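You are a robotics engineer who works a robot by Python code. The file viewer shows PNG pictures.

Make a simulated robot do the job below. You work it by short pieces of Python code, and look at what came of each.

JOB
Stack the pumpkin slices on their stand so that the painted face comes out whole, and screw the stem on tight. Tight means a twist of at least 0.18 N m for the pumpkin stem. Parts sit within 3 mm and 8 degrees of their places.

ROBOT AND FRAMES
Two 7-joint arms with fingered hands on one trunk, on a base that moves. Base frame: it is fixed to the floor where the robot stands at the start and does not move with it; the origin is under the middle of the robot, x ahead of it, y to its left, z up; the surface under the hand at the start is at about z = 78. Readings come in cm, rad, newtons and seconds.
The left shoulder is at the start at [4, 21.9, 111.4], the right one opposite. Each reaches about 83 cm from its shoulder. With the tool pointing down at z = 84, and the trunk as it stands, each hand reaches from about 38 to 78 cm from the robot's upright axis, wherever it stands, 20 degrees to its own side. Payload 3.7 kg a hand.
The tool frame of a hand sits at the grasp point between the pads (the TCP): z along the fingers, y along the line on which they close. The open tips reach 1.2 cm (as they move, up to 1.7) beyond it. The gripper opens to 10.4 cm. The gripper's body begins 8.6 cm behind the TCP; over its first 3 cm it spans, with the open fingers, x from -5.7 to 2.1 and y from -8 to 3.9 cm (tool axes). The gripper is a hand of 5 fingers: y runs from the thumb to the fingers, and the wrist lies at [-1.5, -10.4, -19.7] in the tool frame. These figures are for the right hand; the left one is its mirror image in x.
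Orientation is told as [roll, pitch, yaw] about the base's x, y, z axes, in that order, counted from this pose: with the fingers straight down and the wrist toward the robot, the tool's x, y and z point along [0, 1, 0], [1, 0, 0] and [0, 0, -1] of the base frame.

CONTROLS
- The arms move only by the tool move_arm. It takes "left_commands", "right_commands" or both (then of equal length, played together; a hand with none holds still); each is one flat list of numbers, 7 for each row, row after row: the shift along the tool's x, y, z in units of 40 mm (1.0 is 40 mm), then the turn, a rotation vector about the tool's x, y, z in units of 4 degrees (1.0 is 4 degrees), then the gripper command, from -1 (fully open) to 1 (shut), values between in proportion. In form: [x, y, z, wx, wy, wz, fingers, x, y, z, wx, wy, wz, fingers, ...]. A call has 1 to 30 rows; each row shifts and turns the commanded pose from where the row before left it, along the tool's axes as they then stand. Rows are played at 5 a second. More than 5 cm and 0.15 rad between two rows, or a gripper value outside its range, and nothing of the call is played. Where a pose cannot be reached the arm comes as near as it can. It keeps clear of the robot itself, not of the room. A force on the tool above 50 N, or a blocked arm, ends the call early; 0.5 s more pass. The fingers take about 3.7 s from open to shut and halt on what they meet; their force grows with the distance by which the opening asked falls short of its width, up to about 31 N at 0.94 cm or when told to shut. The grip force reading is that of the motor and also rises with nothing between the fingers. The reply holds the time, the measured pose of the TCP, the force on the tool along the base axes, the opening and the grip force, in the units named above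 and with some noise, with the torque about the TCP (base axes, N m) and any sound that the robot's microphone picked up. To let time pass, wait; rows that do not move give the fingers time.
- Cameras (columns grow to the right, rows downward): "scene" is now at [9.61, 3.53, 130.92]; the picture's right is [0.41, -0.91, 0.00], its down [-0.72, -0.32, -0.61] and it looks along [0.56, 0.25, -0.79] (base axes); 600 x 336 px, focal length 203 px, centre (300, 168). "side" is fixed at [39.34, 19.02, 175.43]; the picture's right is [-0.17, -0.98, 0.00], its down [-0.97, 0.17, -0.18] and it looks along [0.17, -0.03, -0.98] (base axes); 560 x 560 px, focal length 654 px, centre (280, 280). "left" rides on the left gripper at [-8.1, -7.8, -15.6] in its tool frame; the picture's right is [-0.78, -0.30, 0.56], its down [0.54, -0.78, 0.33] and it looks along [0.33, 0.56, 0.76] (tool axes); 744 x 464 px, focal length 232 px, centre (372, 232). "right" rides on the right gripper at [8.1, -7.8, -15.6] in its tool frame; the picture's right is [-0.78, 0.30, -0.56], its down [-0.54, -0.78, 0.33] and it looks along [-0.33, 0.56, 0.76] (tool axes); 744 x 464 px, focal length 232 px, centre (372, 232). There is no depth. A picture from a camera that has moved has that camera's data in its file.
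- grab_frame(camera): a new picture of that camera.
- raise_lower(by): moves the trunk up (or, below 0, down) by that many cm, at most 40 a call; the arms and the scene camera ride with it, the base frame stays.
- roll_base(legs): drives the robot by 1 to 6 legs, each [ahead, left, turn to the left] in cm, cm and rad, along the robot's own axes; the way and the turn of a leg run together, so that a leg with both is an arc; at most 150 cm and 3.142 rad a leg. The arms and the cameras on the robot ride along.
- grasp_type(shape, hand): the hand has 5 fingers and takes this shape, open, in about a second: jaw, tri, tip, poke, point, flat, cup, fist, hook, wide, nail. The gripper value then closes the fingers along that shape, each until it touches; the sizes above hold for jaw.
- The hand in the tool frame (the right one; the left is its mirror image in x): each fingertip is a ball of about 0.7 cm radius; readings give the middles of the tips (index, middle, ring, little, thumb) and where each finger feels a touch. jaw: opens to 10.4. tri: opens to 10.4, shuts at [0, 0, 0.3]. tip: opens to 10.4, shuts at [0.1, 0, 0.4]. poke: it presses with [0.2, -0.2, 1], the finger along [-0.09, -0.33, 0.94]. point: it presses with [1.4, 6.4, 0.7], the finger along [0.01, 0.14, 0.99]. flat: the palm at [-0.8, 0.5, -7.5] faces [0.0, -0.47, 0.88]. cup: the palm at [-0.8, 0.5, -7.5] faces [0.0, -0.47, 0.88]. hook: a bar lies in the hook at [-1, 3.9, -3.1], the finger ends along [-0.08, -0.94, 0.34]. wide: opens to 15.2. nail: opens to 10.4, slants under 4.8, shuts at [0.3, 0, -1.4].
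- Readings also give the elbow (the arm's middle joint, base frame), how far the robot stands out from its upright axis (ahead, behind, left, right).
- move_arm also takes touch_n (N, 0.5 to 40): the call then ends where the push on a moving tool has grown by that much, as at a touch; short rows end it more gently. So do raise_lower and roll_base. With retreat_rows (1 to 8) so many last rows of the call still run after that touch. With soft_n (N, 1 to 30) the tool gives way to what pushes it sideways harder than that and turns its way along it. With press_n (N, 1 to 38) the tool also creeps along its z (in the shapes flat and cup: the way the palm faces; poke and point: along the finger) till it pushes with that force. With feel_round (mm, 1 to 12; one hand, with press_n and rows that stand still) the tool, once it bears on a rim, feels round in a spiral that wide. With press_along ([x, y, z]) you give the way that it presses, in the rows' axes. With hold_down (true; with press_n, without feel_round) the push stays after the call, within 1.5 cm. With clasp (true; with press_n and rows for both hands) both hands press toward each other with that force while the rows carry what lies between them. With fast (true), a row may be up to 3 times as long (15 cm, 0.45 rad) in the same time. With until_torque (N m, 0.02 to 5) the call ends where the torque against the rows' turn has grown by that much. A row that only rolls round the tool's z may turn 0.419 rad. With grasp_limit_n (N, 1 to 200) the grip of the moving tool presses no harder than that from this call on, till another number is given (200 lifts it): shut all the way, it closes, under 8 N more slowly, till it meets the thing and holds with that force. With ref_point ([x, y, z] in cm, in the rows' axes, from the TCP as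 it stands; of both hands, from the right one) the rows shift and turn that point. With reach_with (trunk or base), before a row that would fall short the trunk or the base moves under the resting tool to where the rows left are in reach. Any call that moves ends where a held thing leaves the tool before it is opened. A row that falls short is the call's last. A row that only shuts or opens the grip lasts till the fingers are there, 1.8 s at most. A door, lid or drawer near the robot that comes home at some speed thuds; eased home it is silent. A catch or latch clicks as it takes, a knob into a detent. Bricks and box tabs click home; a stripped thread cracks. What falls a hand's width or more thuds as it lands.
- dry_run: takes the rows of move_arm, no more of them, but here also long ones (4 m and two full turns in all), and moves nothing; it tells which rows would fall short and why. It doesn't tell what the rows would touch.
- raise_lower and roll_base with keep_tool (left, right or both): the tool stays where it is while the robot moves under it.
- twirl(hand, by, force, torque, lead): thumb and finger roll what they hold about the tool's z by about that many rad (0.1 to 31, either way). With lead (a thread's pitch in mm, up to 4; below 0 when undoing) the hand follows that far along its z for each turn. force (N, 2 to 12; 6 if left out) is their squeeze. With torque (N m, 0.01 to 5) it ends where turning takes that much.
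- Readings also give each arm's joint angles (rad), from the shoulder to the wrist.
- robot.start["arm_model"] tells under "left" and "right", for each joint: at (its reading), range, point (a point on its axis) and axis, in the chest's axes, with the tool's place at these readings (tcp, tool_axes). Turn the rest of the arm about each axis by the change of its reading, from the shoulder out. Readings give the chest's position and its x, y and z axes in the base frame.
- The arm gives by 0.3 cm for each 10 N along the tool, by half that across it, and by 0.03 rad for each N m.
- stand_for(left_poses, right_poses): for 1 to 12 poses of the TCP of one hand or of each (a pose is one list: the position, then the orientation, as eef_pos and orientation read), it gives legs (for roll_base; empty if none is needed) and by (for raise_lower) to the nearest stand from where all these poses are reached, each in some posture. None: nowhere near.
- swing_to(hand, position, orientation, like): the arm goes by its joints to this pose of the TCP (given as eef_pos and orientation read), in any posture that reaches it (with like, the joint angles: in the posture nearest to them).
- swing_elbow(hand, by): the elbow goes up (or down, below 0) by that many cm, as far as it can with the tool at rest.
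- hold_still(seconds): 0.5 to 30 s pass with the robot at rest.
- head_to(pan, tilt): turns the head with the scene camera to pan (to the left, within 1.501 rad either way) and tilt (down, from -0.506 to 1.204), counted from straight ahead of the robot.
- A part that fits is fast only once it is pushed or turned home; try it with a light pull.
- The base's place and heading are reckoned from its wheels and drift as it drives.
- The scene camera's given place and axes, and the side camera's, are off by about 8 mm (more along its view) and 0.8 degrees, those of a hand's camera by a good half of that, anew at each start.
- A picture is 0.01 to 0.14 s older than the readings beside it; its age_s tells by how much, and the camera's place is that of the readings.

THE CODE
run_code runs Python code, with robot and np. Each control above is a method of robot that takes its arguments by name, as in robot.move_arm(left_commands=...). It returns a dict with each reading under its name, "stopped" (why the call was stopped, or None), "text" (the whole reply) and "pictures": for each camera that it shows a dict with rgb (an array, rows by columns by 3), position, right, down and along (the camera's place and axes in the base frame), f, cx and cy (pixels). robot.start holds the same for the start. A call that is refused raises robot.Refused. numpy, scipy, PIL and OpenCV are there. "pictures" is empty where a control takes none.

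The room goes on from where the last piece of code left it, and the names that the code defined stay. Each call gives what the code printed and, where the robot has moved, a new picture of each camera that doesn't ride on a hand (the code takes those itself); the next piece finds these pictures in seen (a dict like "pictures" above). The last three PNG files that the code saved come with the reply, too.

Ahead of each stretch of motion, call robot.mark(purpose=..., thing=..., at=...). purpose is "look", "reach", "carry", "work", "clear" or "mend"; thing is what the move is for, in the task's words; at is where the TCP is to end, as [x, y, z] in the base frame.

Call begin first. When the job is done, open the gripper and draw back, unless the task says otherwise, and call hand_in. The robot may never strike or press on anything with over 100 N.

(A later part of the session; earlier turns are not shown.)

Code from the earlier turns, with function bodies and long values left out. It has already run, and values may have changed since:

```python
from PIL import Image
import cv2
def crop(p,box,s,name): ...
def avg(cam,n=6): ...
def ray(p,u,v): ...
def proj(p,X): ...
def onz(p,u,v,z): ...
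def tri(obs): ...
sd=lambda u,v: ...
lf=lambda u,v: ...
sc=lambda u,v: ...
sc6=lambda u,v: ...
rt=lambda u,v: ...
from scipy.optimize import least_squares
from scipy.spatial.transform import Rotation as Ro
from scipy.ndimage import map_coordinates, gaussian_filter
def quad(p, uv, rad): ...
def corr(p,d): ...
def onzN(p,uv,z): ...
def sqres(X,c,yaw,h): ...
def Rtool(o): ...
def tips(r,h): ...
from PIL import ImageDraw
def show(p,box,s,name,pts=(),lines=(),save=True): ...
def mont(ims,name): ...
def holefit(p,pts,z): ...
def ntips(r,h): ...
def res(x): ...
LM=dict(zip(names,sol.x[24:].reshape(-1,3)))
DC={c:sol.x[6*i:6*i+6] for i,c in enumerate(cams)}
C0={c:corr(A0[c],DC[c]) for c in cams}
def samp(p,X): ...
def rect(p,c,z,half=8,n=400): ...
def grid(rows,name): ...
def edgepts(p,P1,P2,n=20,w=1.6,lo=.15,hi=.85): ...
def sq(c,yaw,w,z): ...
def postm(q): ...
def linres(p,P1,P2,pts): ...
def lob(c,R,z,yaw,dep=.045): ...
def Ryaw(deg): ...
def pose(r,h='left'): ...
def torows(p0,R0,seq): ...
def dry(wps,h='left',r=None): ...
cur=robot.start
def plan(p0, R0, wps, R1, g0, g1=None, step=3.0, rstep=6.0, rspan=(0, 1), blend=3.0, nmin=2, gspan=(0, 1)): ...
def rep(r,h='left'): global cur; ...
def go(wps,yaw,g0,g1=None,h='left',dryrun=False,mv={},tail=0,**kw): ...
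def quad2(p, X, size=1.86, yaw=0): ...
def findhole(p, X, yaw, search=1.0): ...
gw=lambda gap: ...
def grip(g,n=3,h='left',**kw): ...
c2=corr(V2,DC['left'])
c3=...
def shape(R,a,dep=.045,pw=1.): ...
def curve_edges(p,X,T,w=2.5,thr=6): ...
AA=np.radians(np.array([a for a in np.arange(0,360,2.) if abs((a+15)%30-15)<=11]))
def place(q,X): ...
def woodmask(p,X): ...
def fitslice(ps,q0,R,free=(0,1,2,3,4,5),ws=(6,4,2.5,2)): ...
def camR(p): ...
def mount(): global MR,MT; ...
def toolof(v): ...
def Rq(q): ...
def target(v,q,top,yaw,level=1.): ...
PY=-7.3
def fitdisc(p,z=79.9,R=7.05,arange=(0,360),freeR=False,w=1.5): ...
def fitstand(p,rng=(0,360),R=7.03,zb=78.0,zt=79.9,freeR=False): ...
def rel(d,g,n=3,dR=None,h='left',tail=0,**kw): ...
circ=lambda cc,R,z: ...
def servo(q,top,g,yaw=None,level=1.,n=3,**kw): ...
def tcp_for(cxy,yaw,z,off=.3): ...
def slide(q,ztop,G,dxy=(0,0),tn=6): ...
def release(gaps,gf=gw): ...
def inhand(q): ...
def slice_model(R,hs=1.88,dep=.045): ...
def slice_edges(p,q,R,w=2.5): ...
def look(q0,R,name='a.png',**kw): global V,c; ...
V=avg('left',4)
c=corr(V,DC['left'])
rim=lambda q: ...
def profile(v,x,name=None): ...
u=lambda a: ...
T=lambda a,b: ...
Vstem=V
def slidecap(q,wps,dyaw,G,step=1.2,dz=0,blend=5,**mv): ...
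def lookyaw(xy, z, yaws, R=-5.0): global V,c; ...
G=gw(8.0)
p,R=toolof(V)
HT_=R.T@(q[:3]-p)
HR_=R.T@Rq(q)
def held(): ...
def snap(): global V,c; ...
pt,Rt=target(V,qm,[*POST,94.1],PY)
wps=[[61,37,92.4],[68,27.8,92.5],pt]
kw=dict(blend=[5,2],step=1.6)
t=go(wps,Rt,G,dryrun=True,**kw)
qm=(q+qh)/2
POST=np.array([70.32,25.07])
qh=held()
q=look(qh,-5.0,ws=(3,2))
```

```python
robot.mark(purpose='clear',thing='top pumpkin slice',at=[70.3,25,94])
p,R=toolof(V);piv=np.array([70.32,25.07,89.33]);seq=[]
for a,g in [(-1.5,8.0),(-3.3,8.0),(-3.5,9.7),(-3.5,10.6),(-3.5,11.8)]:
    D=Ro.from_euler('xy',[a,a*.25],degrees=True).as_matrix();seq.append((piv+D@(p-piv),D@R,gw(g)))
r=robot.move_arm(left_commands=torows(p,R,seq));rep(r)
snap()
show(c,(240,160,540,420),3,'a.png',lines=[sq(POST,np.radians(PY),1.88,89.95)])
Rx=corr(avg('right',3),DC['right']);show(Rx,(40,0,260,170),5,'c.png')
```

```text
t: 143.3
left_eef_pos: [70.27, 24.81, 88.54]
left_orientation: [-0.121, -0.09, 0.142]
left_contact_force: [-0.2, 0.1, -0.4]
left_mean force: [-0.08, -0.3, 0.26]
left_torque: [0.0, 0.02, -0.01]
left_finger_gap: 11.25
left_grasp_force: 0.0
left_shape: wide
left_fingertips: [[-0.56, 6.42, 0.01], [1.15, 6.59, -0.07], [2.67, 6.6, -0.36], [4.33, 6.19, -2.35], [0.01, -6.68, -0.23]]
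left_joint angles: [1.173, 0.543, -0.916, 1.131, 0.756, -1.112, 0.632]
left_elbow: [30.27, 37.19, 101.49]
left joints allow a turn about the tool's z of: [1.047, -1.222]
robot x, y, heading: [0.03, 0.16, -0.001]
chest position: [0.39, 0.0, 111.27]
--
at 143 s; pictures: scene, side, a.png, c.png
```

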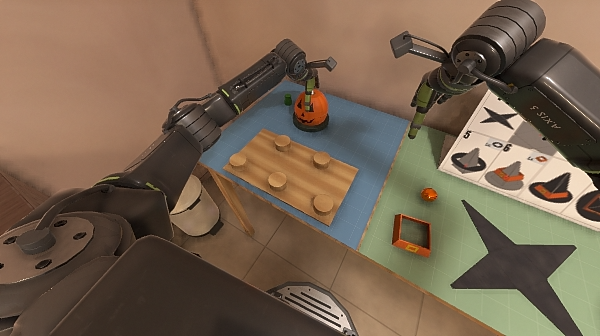

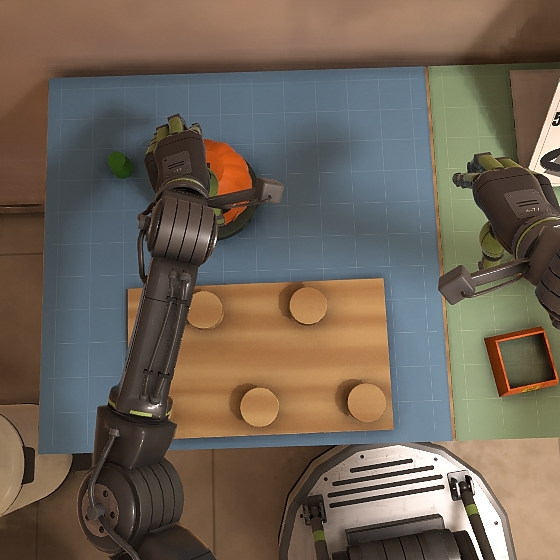

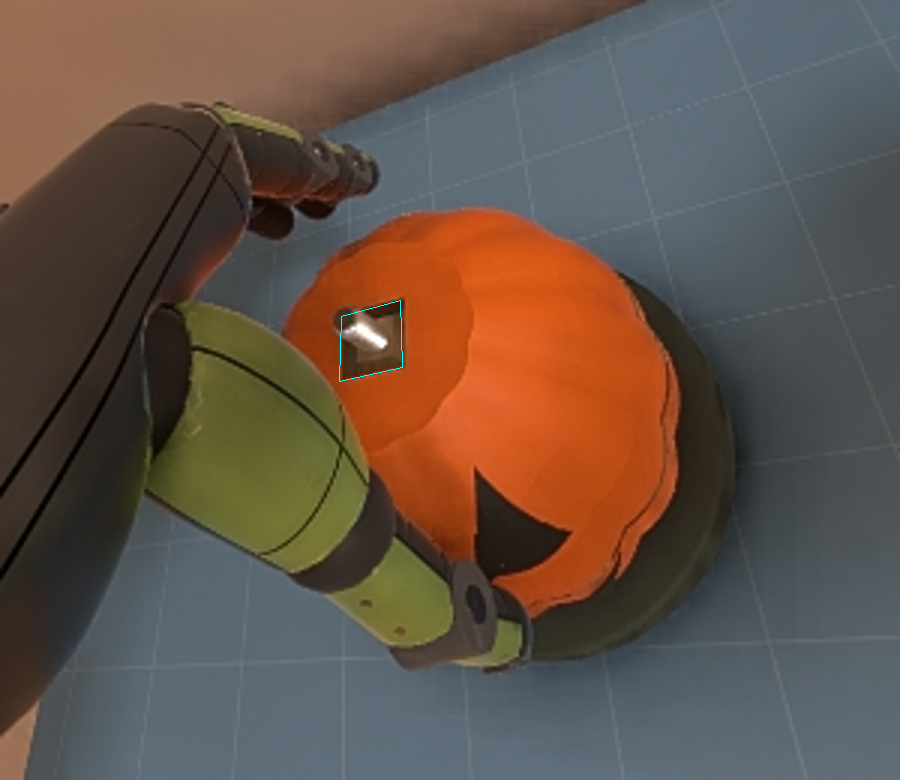

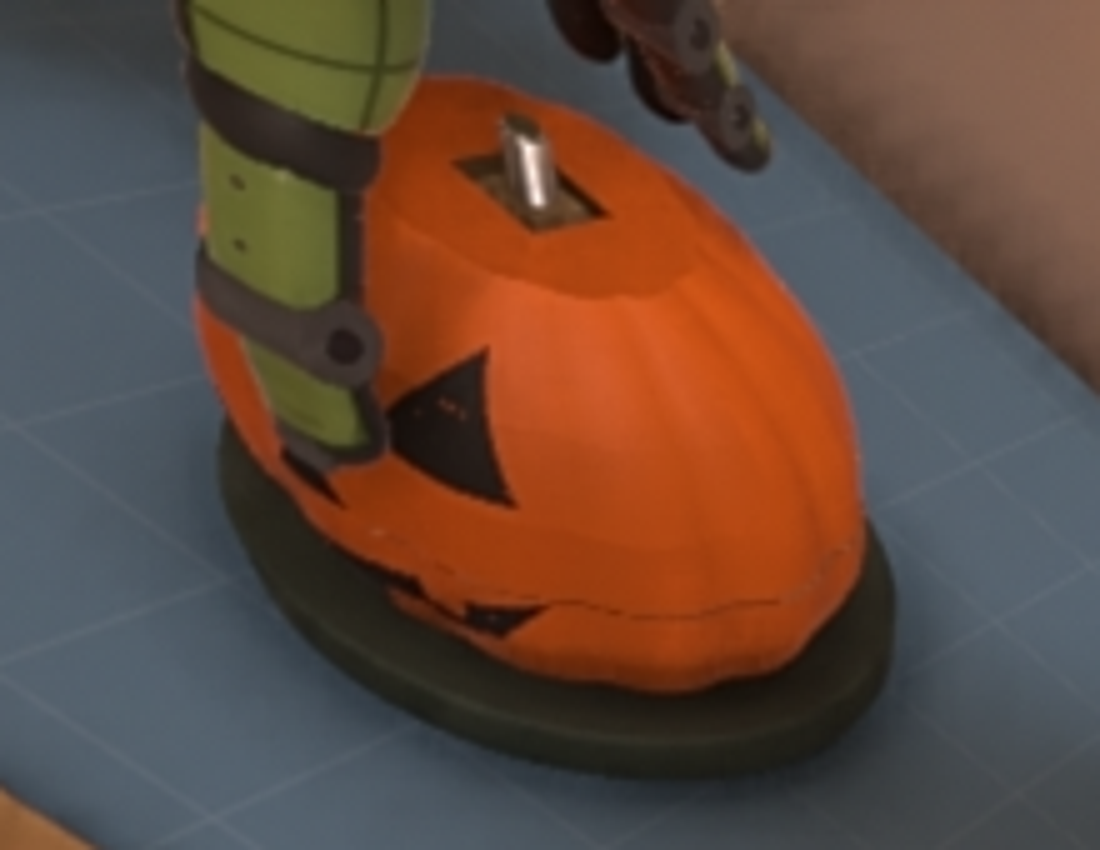

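```python
r=go([[70.2,24.9,95],[67.2,30,96]],8,gw(11.8),gw(10.4),blend=3,step=2.5,rspan=(.2,1))
robot.mark(purpose='reach',thing='pumpkin stem',at=[77.1,38.1,80.5])
rep(robot.grasp_type(shape='tip',hand='left'))
r=robot.roll_base(legs=[[10,8,0]]);rep(r);print(r['stands out'],r['right_eef_pos'])
snap();show(c,(240,160,600,420),3,'a.png',pts=[LM['stem']])
cs=corr(Vstem,DC['left']);show(cs,(470,130,560,220),10,'b.png',lines=[circ(LM['stem'][:2],1.35,81.5),circ(LM['stem'][:2],1.55,79.2)])
```

```text
t: 145.2
left_eef_pos: [67.26, 30.14, 96.04]
left_orientation: [-0.004, 0.0, 0.136]
left_contact_force: [-0.9, 0.2, -0.1]
left_torque: [-0.01, 0.01, -0.02]
left_finger_gap: 9.81
left_grasp_force: 0.0
left_shape: wide
left_fingertips: [[-0.59, 5.71, 0.37], [1.08, 5.92, 0.37], [2.7, 6.0, 0.03], [4.38, 5.63, -1.88], [0.0, -5.72, 0.19]]
left_joint angles: [1.319, 0.616, -0.894, 1.164, 0.831, -1.384, 0.499]
left_elbow: [30.44, 38.85, 105.79]
left joints allow a turn about the tool's z of: [1.047, -1.222]
robot x, y, heading: [0.03, 0.16, -0.001]
chest position: [0.39, 0.02, 111.27]
--
t: 146.2
left_eef_pos: [67.27, 30.12, 96.06]
left_orientation: [-0.004, -0.002, 0.136]
left_contact_force: [0.5, -0.1, -0.2]
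left_torque: [-0.02, 0.04, 0.0]
left_finger_gap: 10.4
left_grasp_force: 0.1
left_shape: tip
left_fingertips: [[-0.11, 5.94, 0.19], [0.91, -0.37, -4.16], [2.52, -0.72, -5.24], [3.72, -0.92, -5.62], [0.04, -5.93, 0.31]]
left_joint angles: [1.319, 0.614, -0.894, 1.164, 0.831, -1.382, 0.499]
left_elbow: [30.3, 39.0, 105.81]
robot x, y, heading: [0.03, 0.16, -0.001]
chest position: [0.39, 0.02, 111.27]
--
t: 148.1
left_eef_pos: [77.79, 38.38, 96.04]
left_orientation: [-0.004, 0.001, 0.136]
left_contact_force: [0.3, 0.4, 0.9]
left_torque: [0.01, -0.01, 0.03]
left_finger_gap: 10.4
left_grasp_force: 0.0
left_shape: tip
left_fingertips: [[-0.04, 5.93, 0.19], [0.92, -0.45, -4.71], [2.59, -0.77, -5.51], [3.55, -0.8, -6.26], [0.04, -5.93, 0.31]]
left_joint angles: [1.319, 0.616, -0.894, 1.166, 0.833, -1.386, 0.501]
left_elbow: [40.93, 47.46, 105.68]
robot x, y, heading: [10.9, 8.48, -0.001]
chest position: [10.81, 8.57, 111.31]
--
[74.0, 37.3, 46.7, 39.9] [65.03, 2.53, 100.66]
at 148 s; pictures: scene, side, a.png, b.png
```

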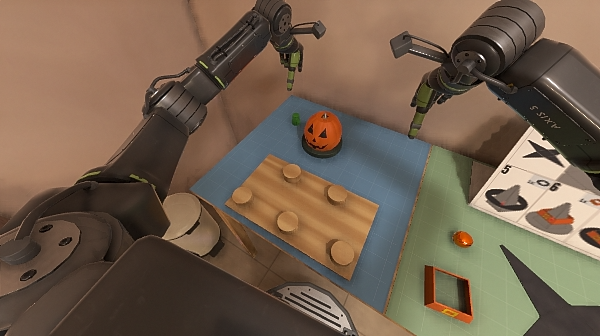

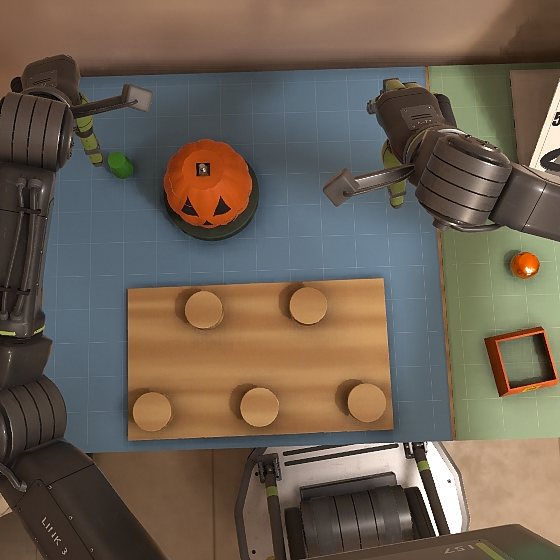

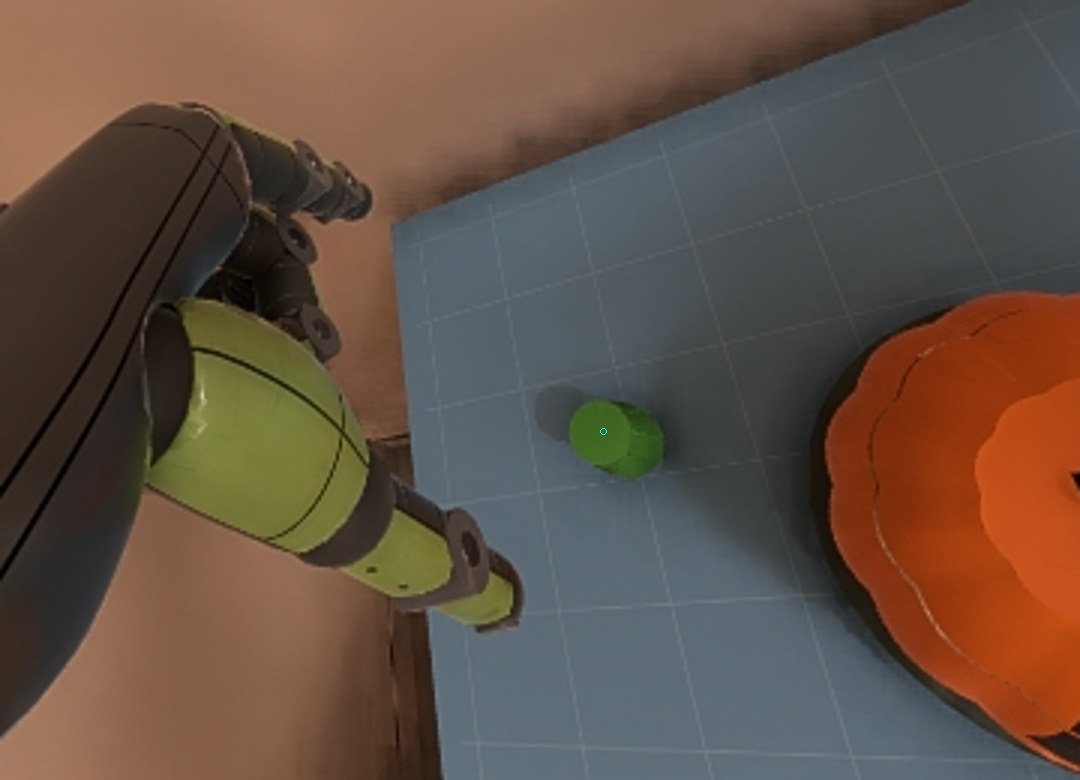

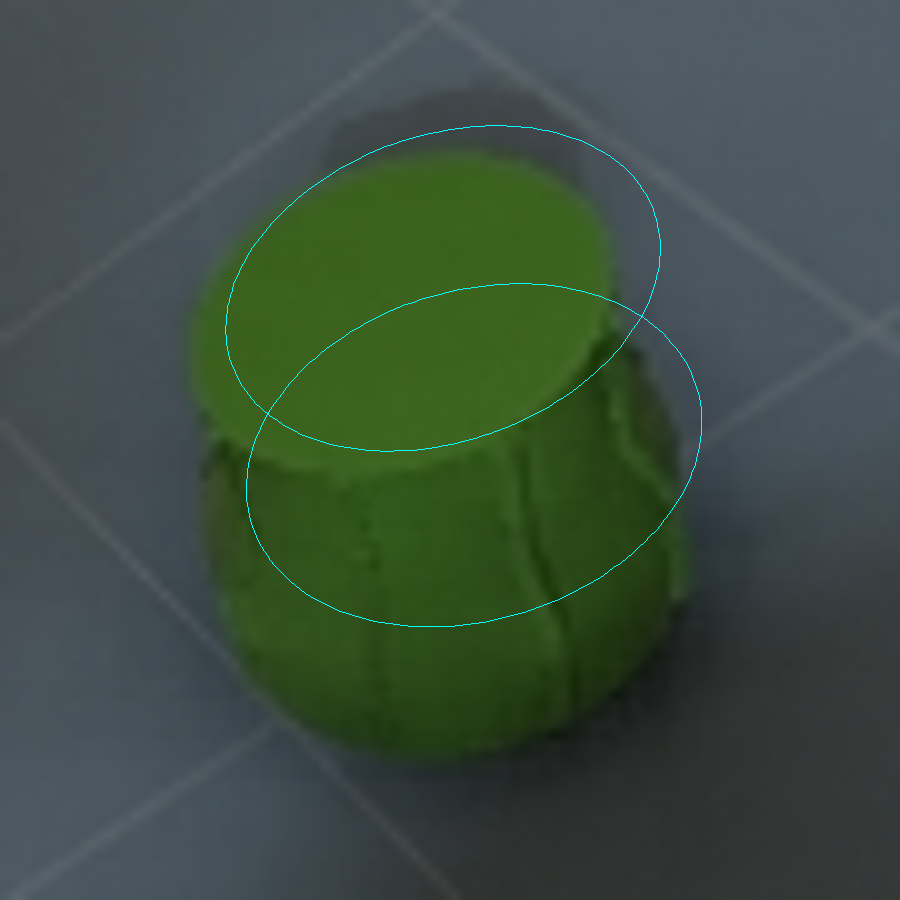

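```python
print(toolof(V)[0],cur['left_eef_pos'])
def fitcirc(ps,x0,R,freeR=False,freez=False,w=2):
    a=np.radians(np.arange(0,360,5.));U=np.stack([np.cos(a),np.sin(a),0*a],-1);Tn=np.stack([-np.sin(a),np.cos(a),0*a],-1)
    x=np.array([*x0,R])
    for ww in (w,2,1.5):
        ed=[curve_edges(p,x[:3]+U*x[3],Tn,ww,3) for p in ps]
        s=least_squares(lambda x:np.r_[np.concatenate([((proj(p,x[:3]+U*x[3])-e)*nn).sum(1)[ok] for p,(e,nn,ok) in zip(ps,ed)]),(x[3]-R)*(0 if freeR else 1000),(x[2]-x0[2])*(0 if freez else 1000)],x,loss='cauchy',f_scale=.4);x=s.x
    print('circ',x.round(2),np.median(abs(s.fun)).round(2));return x
fitcirc([c],LM['stem'],1.33,freeR=True);fitcirc([cs],onz(cs,510,161,81.5),1.33,freeR=True);fitcirc([C0['side']],LM['stem'],1.33,freeR=True)
def vert(p,X,z0,z1,h=2.5):
    d=X[:2]-p['position'][:2];d/=np.linalg.norm(d);t=np.array([d[1],-d[0]])
    Z,S_=np.meshgrid(np.arange(z1,z0,-.0125),np.arange(-h,h,.0125),indexing='ij')
    im=Image.fromarray((255*(samp(p,np.stack([X[0]+S_*t[0],X[1]+S_*t[1],Z],-1))/255)**.7).astype(np.uint8));dr=ImageDraw.Draw(im)
    for z in np.arange(np.ceil(z0),z1):
        dr.text((0,(z1-z)*80-5),str(z))
        for s in (-1.5,-1,0,1,1.5): dr.ellipse([(s+h)*80-1,(z1-z)*80-1,(s+h)*80+1,(z1-z)*80+1],fill=(255,255,255))
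    return im
Rx=corr(avg('right',4),DC['right']);Sx=corr(avg('scene',4),DC['scene'])
mont([vert(p,LM['stem'],76,84) for p in (c2,c3,C0['right'],Sx)],'a.png')
show(Rx,(0,0,400,300),3,'b.png',pts=[LM['stud']])
fitstand(c,(30,150),R=7.15);print(findhole(c,[*POST,89.95],PY,.5))
```

```text
[77.77285441 38.45329888 96.10368995] [77.79, 38.38, 96.04]
circ [77.22 38.3  81.53  1.33] 0.13
circ [76.9  38.17 81.5   1.34] 0.17
circ [77.14 38.12 81.53  1.32] 0.11
stand [70.68 25.14  7.15] 59 0.14
(array([70.56751698, 25.07327194]), np.float64(-7.5263484776760095), np.float64(1.8890176534694325), np.float64(0.010867407642142803))
at 148 s; pictures: a.png, b.png
```

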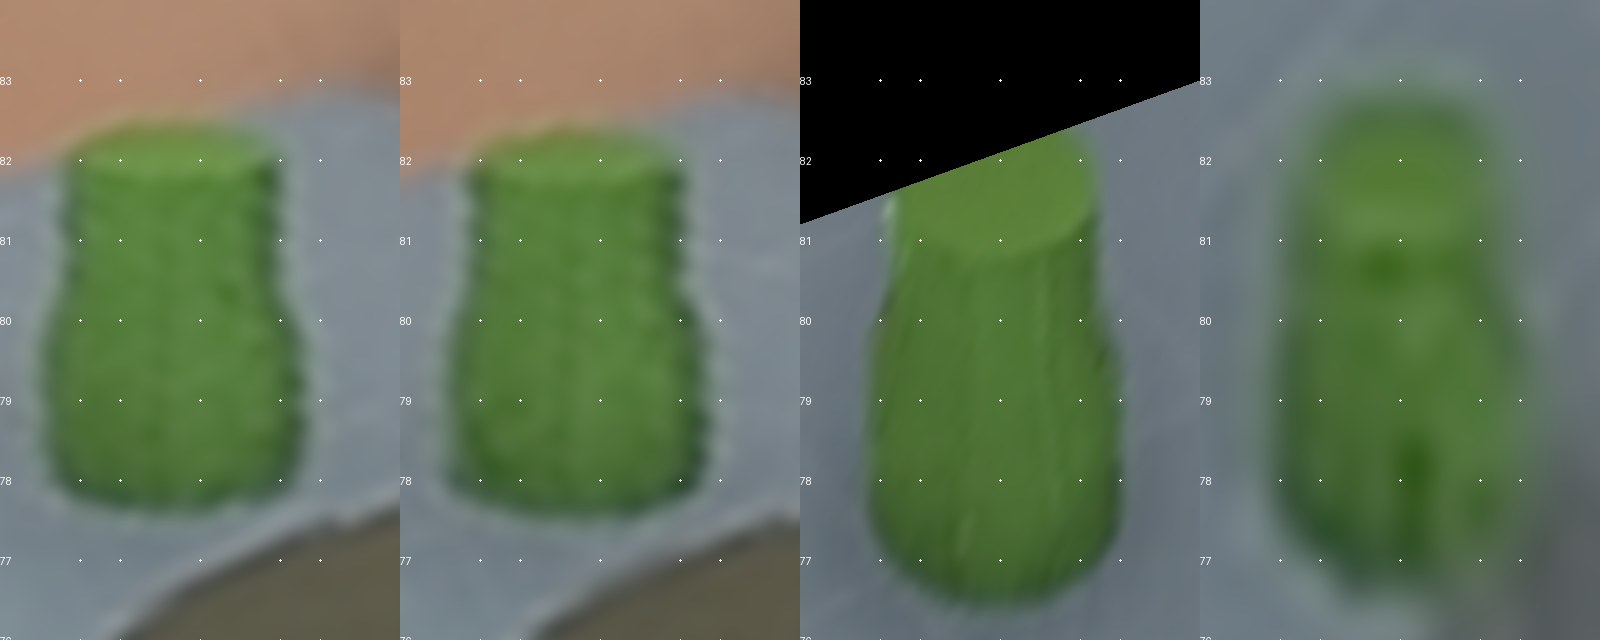

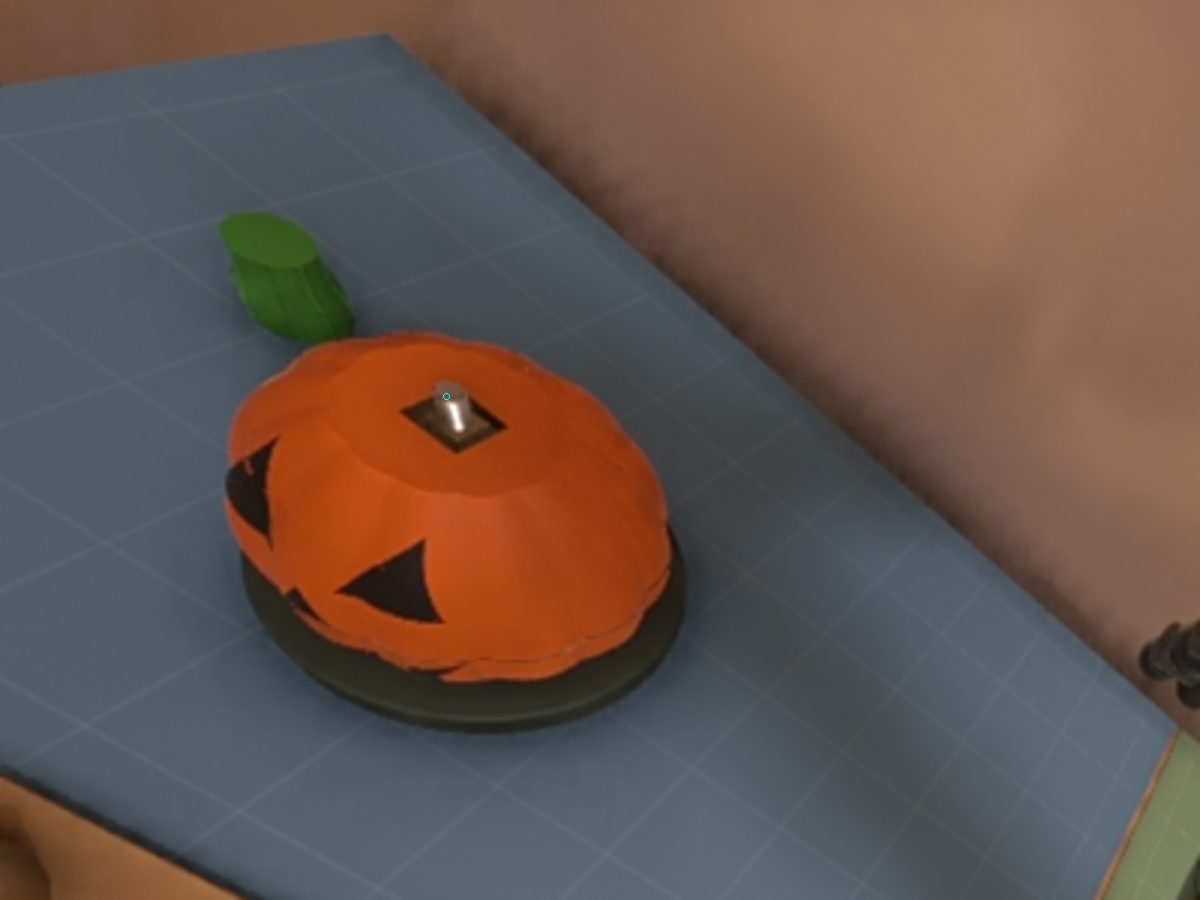

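```python
gt=lambda gap:1-2*gap/10.4
Vhi=V;chi=c
x=fitcirc([c],[77.13,38.2,81.9],1.33)
pa=tcp_for(x[:2],8,84,.13)
robot.mark(purpose='reach',thing='pumpkin stem',at=[pa[0],pa[1],81.3])
r=go([pa],8,-1,gt(4.8),step=1.5)
snap();x=fitcirc([c],[*x[:2],81.9],1.33,w=5);x2=fitcirc([c,chi],x[:3],1.33,freeR=True,freez=True);print(toolof(V)[0])
show(c,(320,220,460,340),7,'a.png',lines=[circ(x[:2],1.33,x[2]),circ(x[:2],1.55,78.0)])
```

```text
circ [77.15 38.19 81.9   1.33] 0.21
t: 151.4
left_eef_pos: [77.08, 38.07, 84.08]
left_orientation: [-0.004, 0.001, 0.136]
left_contact_force: [0.0, -0.2, -0.6]
left_torque: [-0.01, -0.04, 0.01]
left_finger_gap: 5.16
left_grasp_force: 2.9
left_shape: tip
left_fingertips: [[-0.07, 3.42, 0.36], [0.92, -0.35, -4.69], [2.59, -0.77, -5.51], [3.55, -0.8, -6.26], [0.1, -3.08, 0.33]]
left_joint angles: [1.091, 0.625, -0.908, 1.185, 0.74, -1.18, 0.564]
left_elbow: [38.77, 47.72, 100.27]
left joints allow a turn about the tool's z of: [1.047, -1.222]
robot x, y, heading: [10.89, 8.48, -0.003]
chest position: [10.78, 8.55, 111.31]
--
circ [76.93 38.25 81.9   1.33] 0.18
circ [77.1  38.44 81.49  1.35] 0.35
[76.93483985 38.18097369 84.14317394]
at 151 s; pictures: scene, side, a.png
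```

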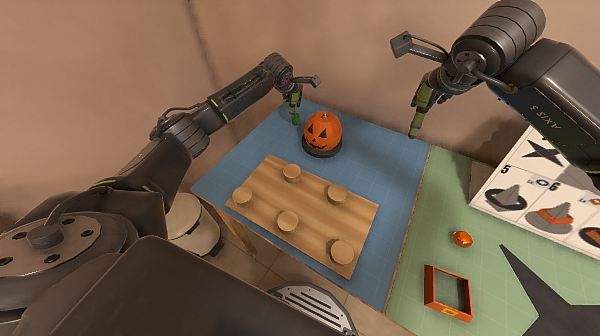

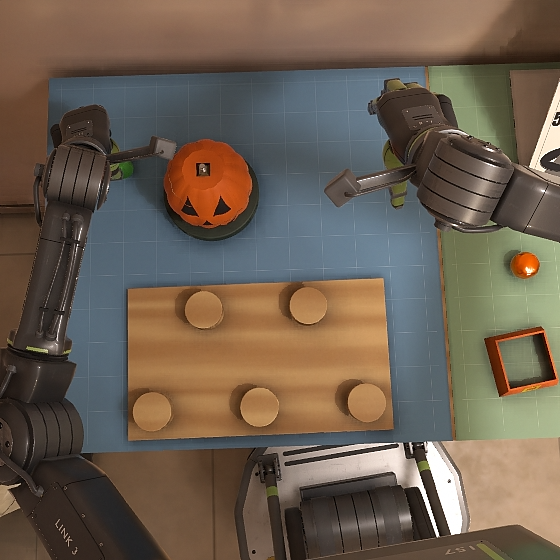

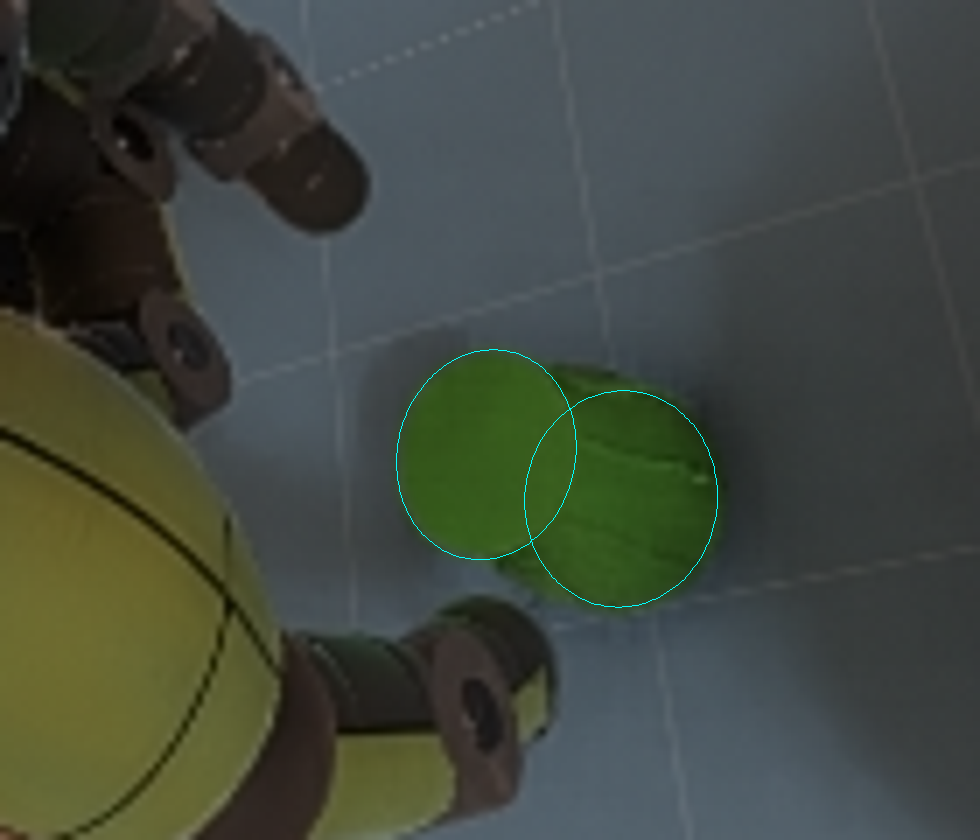

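```python
d=tcp_for(x[:2],8,81.25,.13)-toolof(V)[0];print(d)
r=rel(np.outer([.25,.65,.9,1],d),gt(4.2))
snap();x=fitcirc([c],[*x[:2],81.9],1.33,w=4);p,R=toolof(V);ih=R.T@(x[:3]-p);print(ih.round(2))
G=gt(1.2)
dd=R@np.array([ih[0]-.13,ih[1]*.7,0]) if np.hypot(ih[0]-.13,ih[1])>.1 else np.zeros(3)
r=rel([dd]*4,G,grasp_limit_n=7)
snap();x=fitcirc([c],[*x[:2],81.9],1.33,w=4);p,R=toolof(V);print((R.T@(x[:3]-p)).round(2))
Vg=V;cg=c;xg=x.copy()
show(c,(320,220,460,340),7,'a.png',lines=[circ(x[:2],1.33,x[2]),circ(x[:2],1.58,78.0)])
```

```text
[ 0.01660383 -0.06400883 -2.89317394]
t: 152.6
left_eef_pos: [77.16, 38.09, 81.16]
left_orientation: [-0.004, 0.001, 0.136]
left_contact_force: [-0.2, -0.8, -0.4]
left_torque: [0.01, -0.01, 0.0]
left_finger_gap: 4.14
left_grasp_force: 0.1
left_shape: tip
left_fingertips: [[-0.07, 2.8, 0.38], [0.84, -0.44, -4.74], [2.59, -0.77, -5.51], [3.57, -0.8, -6.05], [0.04, -2.9, 0.32]]
left_joint angles: [1.045, 0.613, -0.911, 1.159, 0.717, -1.121, 0.569]
left_elbow: [38.18, 47.26, 98.85]
left joints allow a turn about the tool's z of: [1.047, -1.222]
robot x, y, heading: [10.89, 8.48, -0.003]
chest position: [10.78, 8.55, 111.31]
--
circ [76.98 38.34 81.9   1.33] 0.17
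[ 0.12  0.11 -0.61]
t: 154.3
left_eef_pos: [77.09, 38.26, 80.98]
left_orientation: [-0.004, 0.001, 0.136]
left_contact_force: [0.5, 0.6, -0.1]
left_mean force: [0.08, 0.0, 0.26]
left_torque: [0.0, 0.05, 0.03]
left_finger_gap: 2.4
left_grasp_force: 6.6
left_shape: tip
left_fingertips: [[0.01, 1.74, 0.41], [0.88, -0.27, -5.48], [2.4, -0.76, -6.34], [3.62, -0.77, -6.92], [0.01, -2.1, 0.3]]
left_touch: [[-0.07, 1.25, 0.36], -, -, -, [0.13, -1.68, 0.29]]
left_joint angles: [1.045, 0.609, -0.913, 1.155, 0.716, -1.121, 0.569]
left_elbow: [38.32, 47.42, 98.99]
left joints allow a turn about the tool's z of: [1.047, -1.222]
robot x, y, heading: [10.89, 8.48, -0.003]
chest position: [10.78, 8.55, 111.31]
--
circ [77.07 38.11 81.9   1.33] 0.22
[ 0.08  0.05 -0.72]
at 154 s; pictures: scene, side, a.png
```

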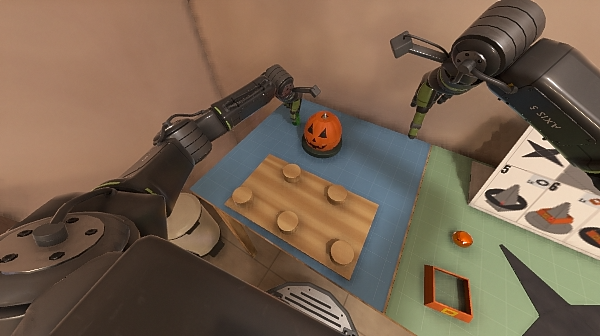

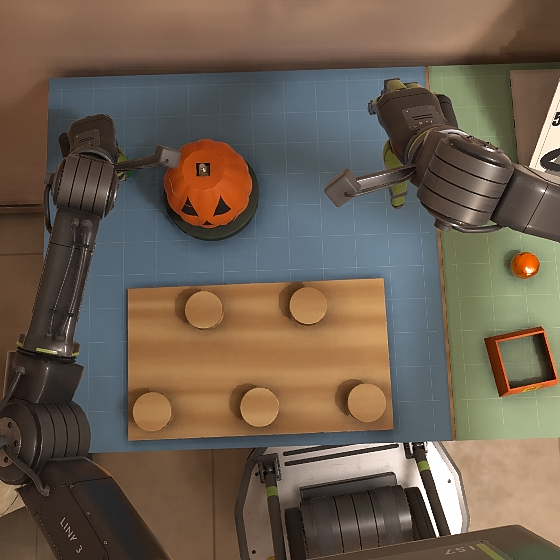

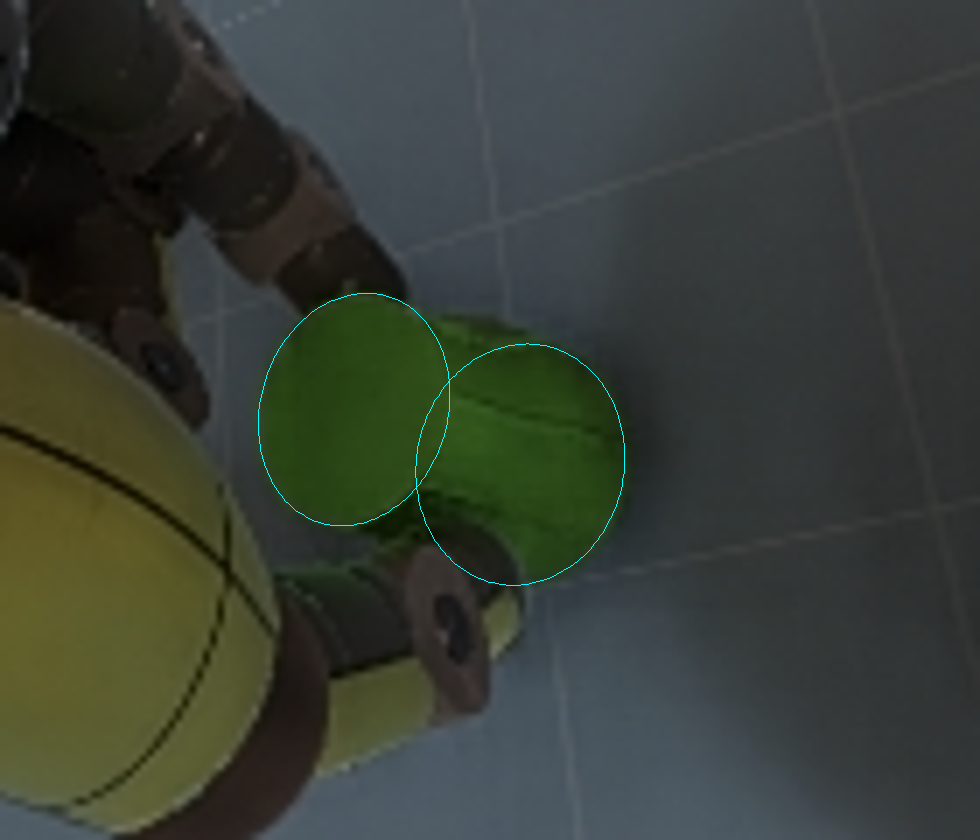

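```python
p,R=toolof(V);TOPin=R.T@(xg[:3]-p);BOTin=R.T@(np.array([*xg[:2],78.0])-p)
POST=np.array([70.42,25.1])
robot.mark(purpose='carry',thing='pumpkin stem',at=[70.4,25,94.3])
r=rel([[0,0,.4],[0,0,1.1],[0,0,1.8]],G)
snap();p,R=toolof(V);x=fitcirc([c],p+R@TOPin,1.33,w=3);e=R.T@(x[:3]-p)-TOPin;print(e.round(2))
if r['stopped'] is None and np.linalg.norm(e)<.12 and r['left_finger_gap']>2.1:
    Rt=Ryaw(22);pt=np.array([*POST,93.0])-Rt@BOTin;print(pt)
    wps=[[76,36,96.5],[71.5,27,97],pt];kw=dict(blend=[6,1.5],step=2.2)
    t=go(wps,Rt,G,dryrun=True,**kw);print(t)
    if 'every row' in t[1]:
        r=go(wps,Rt,G,**kw)
        snap();p,R=toolof(V);tp=p+R@TOPin;bt=p+R@BOTin;print(tp,bt)
        L=[circ(tp[:2],1.33,tp[2]),circ(bt[:2],1.58,bt[2]),sq(POST,np.radians(PY),1.88,89.95)]
        show(c,(320,220,480,360),6,'a.png',lines=L)
        Rx=corr(avg('right',4),DC['right']);Sx=corr(avg('scene',4),DC['scene'])
        show(Rx,(60,0,240,180),6,'b.png',lines=L);show(Sx,(290,75,360,145),12,'c.png',lines=L)
```

```text
t: 155.3
left_eef_pos: [77.06, 38.17, 82.95]
left_orientation: [-0.004, 0.001, 0.136]
left_contact_force: [0.5, -0.1, -0.8]
left_torque: [-0.02, -0.01, 0.0]
left_finger_gap: 2.4
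left_grasp_force: 7.7
left_shape: tip
left_fingertips: [[0.01, 1.74, 0.41], [0.91, -0.19, -5.86], [2.46, -0.48, -6.52], [3.66, -0.57, -6.99], [0.01, -2.1, 0.3]]
left_touch: [[-0.08, 1.3, 0.3], -, -, -, [0.08, -1.59, 0.2]]
left_joint angles: [1.086, 0.625, -0.932, 1.173, 0.744, -1.15, 0.576]
left_elbow: [38.8, 47.42, 99.71]
left joints allow a turn about the tool's z of: [1.047, -1.222]
robot x, y, heading: [10.89, 8.48, -0.003]
chest position: [10.78, 8.55, 111.26]
--
circ [77.14 38.22 83.76  1.33] 0.13
[ 0.01  0.   -0.  ]
[70.39907596 24.98913381 96.17882413]
(14, 'every row is in reach\nleft fingertips at the last pose, as now bent (base frame): [[72.2, 25.5, 95.7], [70.1, 25.5, 102.0], [69.1, 26.9, 102.6], [68.6, 28.0, 103.1], [68.6, 24.1, 95.7]]')
t: 158.5
left_eef_pos: [70.56, 24.79, 96.11]
left_orientation: [0.005, -0.001, 0.386]
left_contact_force: [0.2, -0.6, -0.5]
left_torque: [0.0, 0.03, -0.03]
left_finger_gap: 2.4
left_grasp_force: 6.8
left_shape: tip
left_fingertips: [[0.01, 1.74, 0.41], [0.91, -0.19, -5.86], [2.46, -0.48, -6.52], [3.67, -0.69, -7.17], [0.01, -2.1, 0.3]]
left_touch: [[-0.06, 1.3, 0.35], -, -, -, [0.1, -1.64, 0.3]]
left_joint angles: [1.271, 0.449, -0.962, 1.552, 0.611, -1.796, 1.11]
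left_elbow: [42.77, 42.65, 103.95]
left joints allow a turn about the tool's z of: [2.269, -1.571]
robot x, y, heading: [10.89, 8.48, -0.003]
chest position: [10.77, 8.4, 111.34]
--
[70.43640875 24.91199954 96.79648137] [70.4342055  24.94875104 92.89665547]
at 159 s; pictures: scene, side, a.png, b.png, c.png
```

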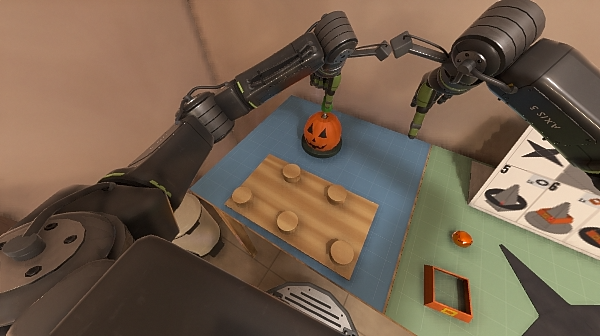

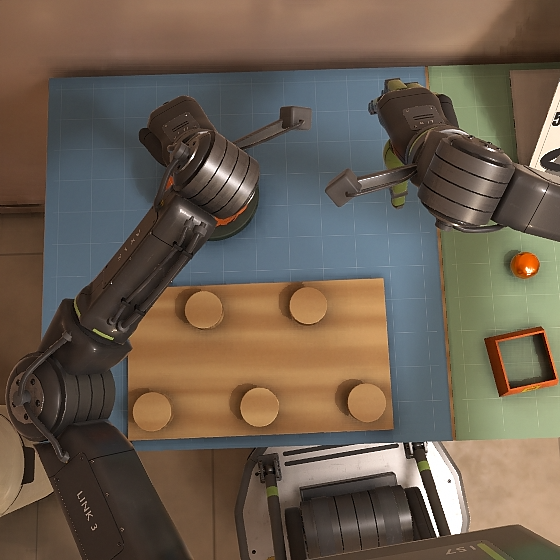

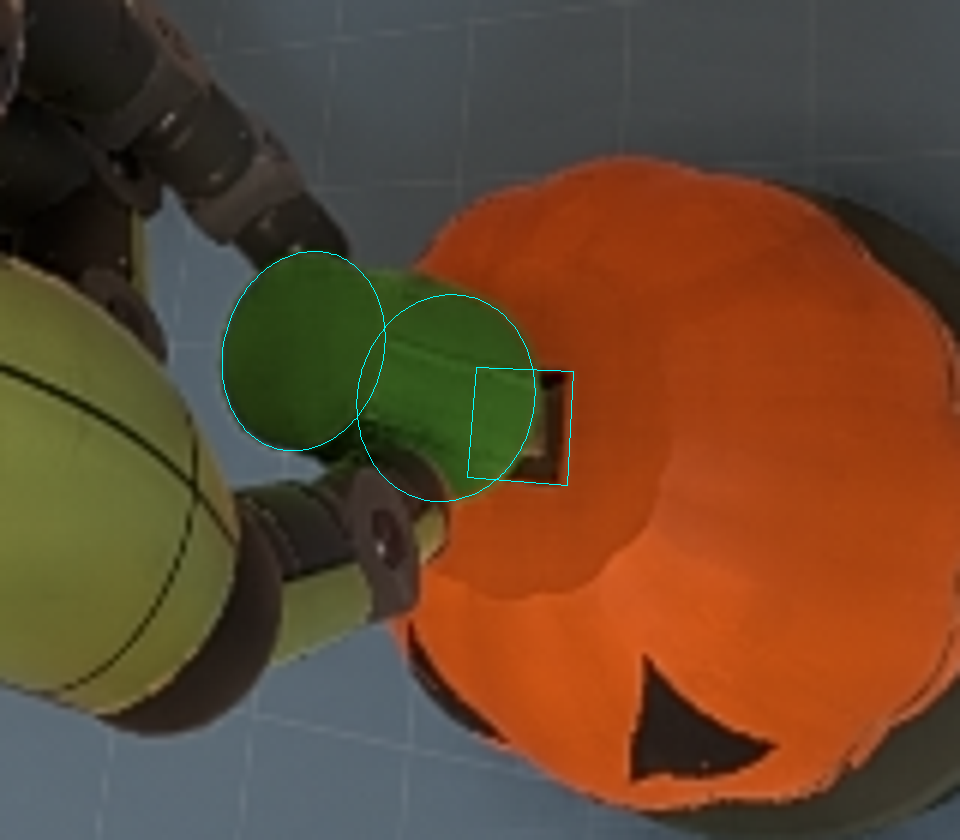

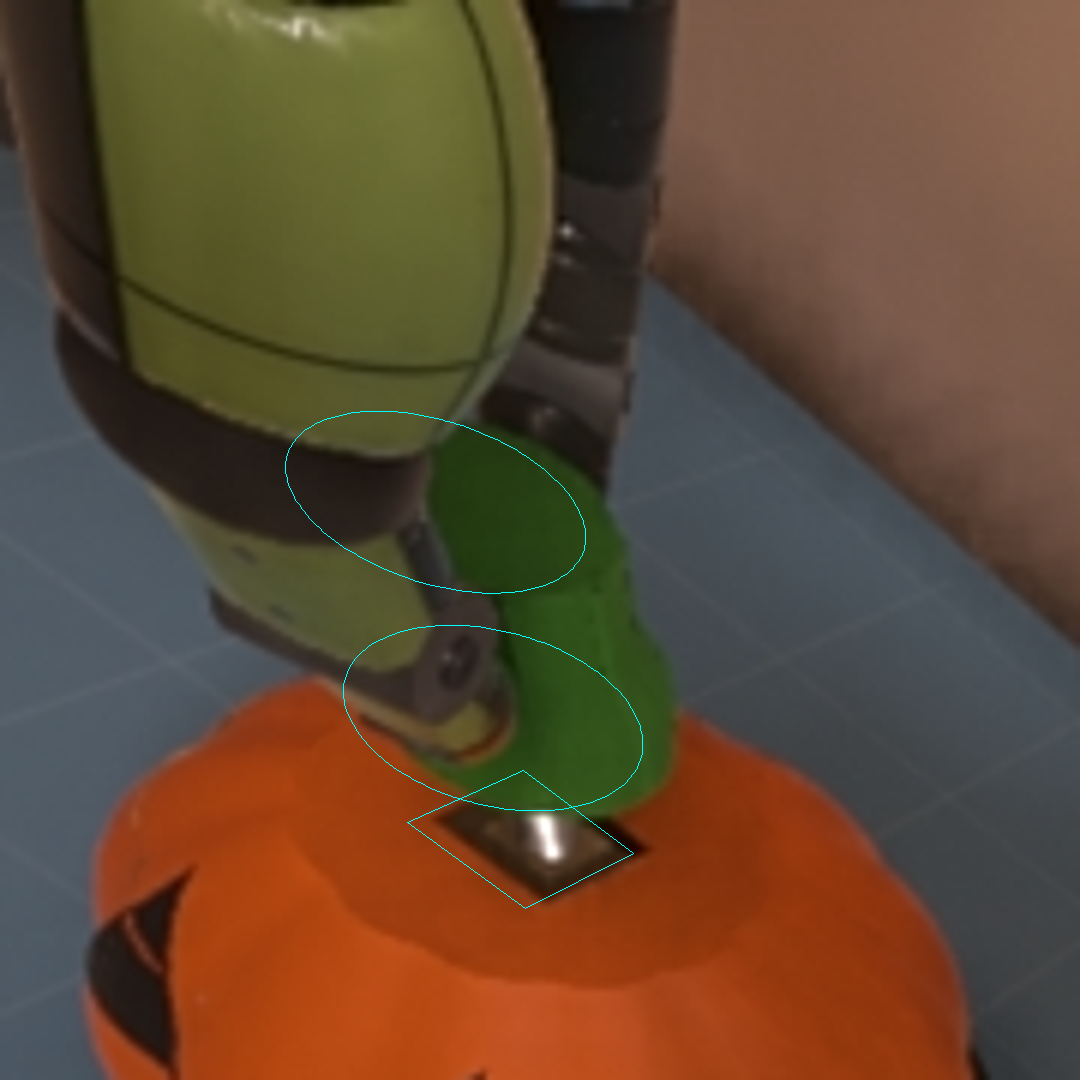

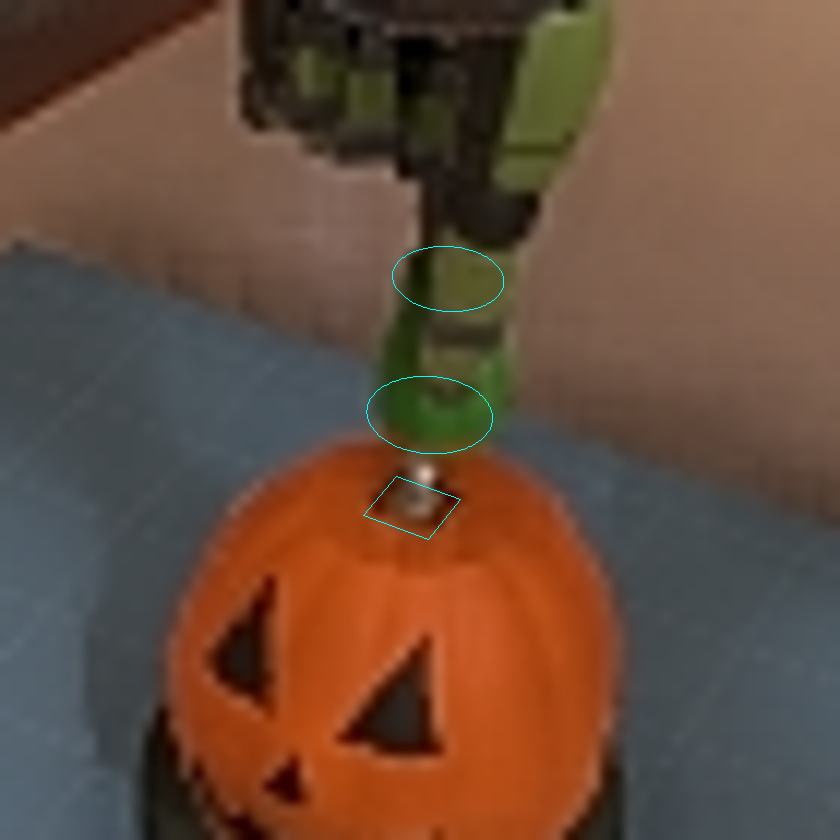

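```python
def colmask(p,X,kind):
    cl=samp(p,X)
    return (cl[:,0]>1.6*cl[:,1])&(cl[:,0]>60) if kind=='o' else (cl[:,1]>1.3*cl[:,0])&(cl[:,1]>1.8*cl[:,2])
def anchor(p):
    # shift the camera so that the cap's hole and flat top are seen at POST
    X,Tn=slice_model(2.85);qq=np.array([*POST,89.95,PY,0,0]);Xw=place(qq,X);Tw=place(qq,X+Tn)-Xw;n=len(AA)
    inn=X.copy();inn[:n]*=.9;inn[n:]*=1.35;out=X.copy();out[:n]*=1.1;out[n:]*=.8
    d=np.zeros(2);mk=lambda d:corr(p,np.r_[0,0,0,d,0])
    for w in (5,3,2,1.5):
        pp=mk(d);e,nn,ok=curve_edges(pp,Xw,Tw,w if p['f']==232 else 1.5,2.5)
        ok&=colmask(pp,place(qq,inn),'o')&~colmask(pp,place(qq,out),'g');ok[:n]&=colmask(pp,place(qq,out),'o')[:n]
        s=least_squares(lambda d:((proj(mk(d),Xw)-e)*nn).sum(1)[ok],d,loss='cauchy',f_scale=w/5,x_scale=.01);d=s.x
    print('anchor',(d*p['f']).round(2),ok.sum(),np.median(abs(s.fun)).round(2));return mk(d)
ca,Ra,Sa=anchor(c),anchor(Rx),anchor(Sx)
# silhouette fit of the stem
PROF=[(0,1.55),(.5,1.58),(1.0,1.58),(1.5,1.56),(2.0,1.45),(2.6,1.3),(3.2,1.28),(3.9,1.33)]
def stem_lines(b,tilt=(0,0)):
    Rz=Ro.from_euler('xy',tilt,degrees=True).as_matrix();return [circ((0,0),r_,h)@Rz.T+b for h,r_ in PROF]
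def sil_pts(p,X,rad):
    # boundary points of the green area that border on table, wall or pumpkin
    uv=proj(p,X);s=6;x0,y0=(uv-rad).astype(int);x0=max(x0,0);y0=max(y0,0)
    im=cv2.resize(p['rgb'][y0:y0+2*rad,x0:x0+2*rad],None,fx=s,fy=s,interpolation=cv2.INTER_CUBIC).astype(float)
    return im,(x0,y0)
def show3(b,tilt=(0,0)):
    L=stem_lines(b,tilt);L=[L[0],L[3],L[-1],sq(POST,np.radians(PY),1.88,89.95)]
    show(ca,(340,240,440,330),9,'a.png',lines=L);show(Ra,(100,50,200,170),8,'b.png',lines=L);show(Sa,(305,90,345,130),20,'c.png',lines=L)
def fitstem(ps,b0,freetilt=False):
    a=np.radians(np.arange(0,360,4.));U=np.stack([np.cos(a),np.sin(a),0*a],-1);Tn=np.stack([-np.sin(a),np.cos(a),0*a],-1)
    M=np.r_[U*1.57+[0,0,0],U*1.33+[0,0,3.9]];TT=np.r_[Tn,Tn];UU=np.r_[U,U];x=np.r_[b0,0,0]
    W=lambda x,M:M@Ro.from_euler('xy',x[3:],degrees=True).as_matrix().T+x[:3]
    for w in (5,3,2,1.5):
        ed=[]
        for p in ps:
            Xw=W(x,M);e,nn,ok=curve_edges(p,Xw,TT,w if p['f']==232 else 1.5,3)
            sg=np.sign(((proj(p,Xw+UU*.1)-proj(p,Xw))*nn).sum(1))[:,None];k=2 if p['f']==232 else 1.5
            def col(uv): return np.stack([map_coordinates(p['rgb'][...,i].astype(float),[uv[:,1]-.5,uv[:,0]-.5],order=1) for i in range(3)],-1)
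            ci,co=col(e-nn*sg*k),col(e+nn*sg*k)
            g=lambda cl:(cl[:,1]>1.3*cl[:,0])&(cl[:,1]>1.8*cl[:,2])
            bg=(co[:,0]>1.6*co[:,1])|((co[:,2]>co[:,0]*1.05)&(co[:,2]>50))|((co[:,0]>100)&(co[:,0]>co[:,1]*1.2))
            near=UU@(p['position']-x[:3])>0;n=len(a);side=np.r_[near[:n],~near[n:]]
            ed.append((e,nn,ok&g(ci)&bg&side))
        s=least_squares(lambda x:np.r_[np.concatenate([((proj(p,W(x,M))-e)*nn).sum(1)[ok] for p,(e,nn,ok) in zip(ps,ed)]),x[3:]*(.05 if freetilt else 100)],x,loss='soft_l1',f_scale=w/5);x=s.x
    print('stem',x.round(2),[int(e[2].sum()) for e in ed],np.median(abs(s.fun)).round(2));return x
xs=fitstem([ca,Ra,Sa],bt);xt=fitstem([ca,Ra,Sa],xs[:3],True);show3(xt[:3],xt[3:])
```

```text
anchor [0.   0.98] 98 0.19
anchor [-1.08 -1.99] 125 0.2
anchor [-0.53 -0.18] 118 0.21
stem [70.39 24.72 93.02 -0.    0.  ] [63, 22, 28] 0.21
stem [70.38 24.71 92.98 -0.81  0.78] [62, 23, 29] 0.2
at 159 s; pictures: a.png, b.png, c.png
```

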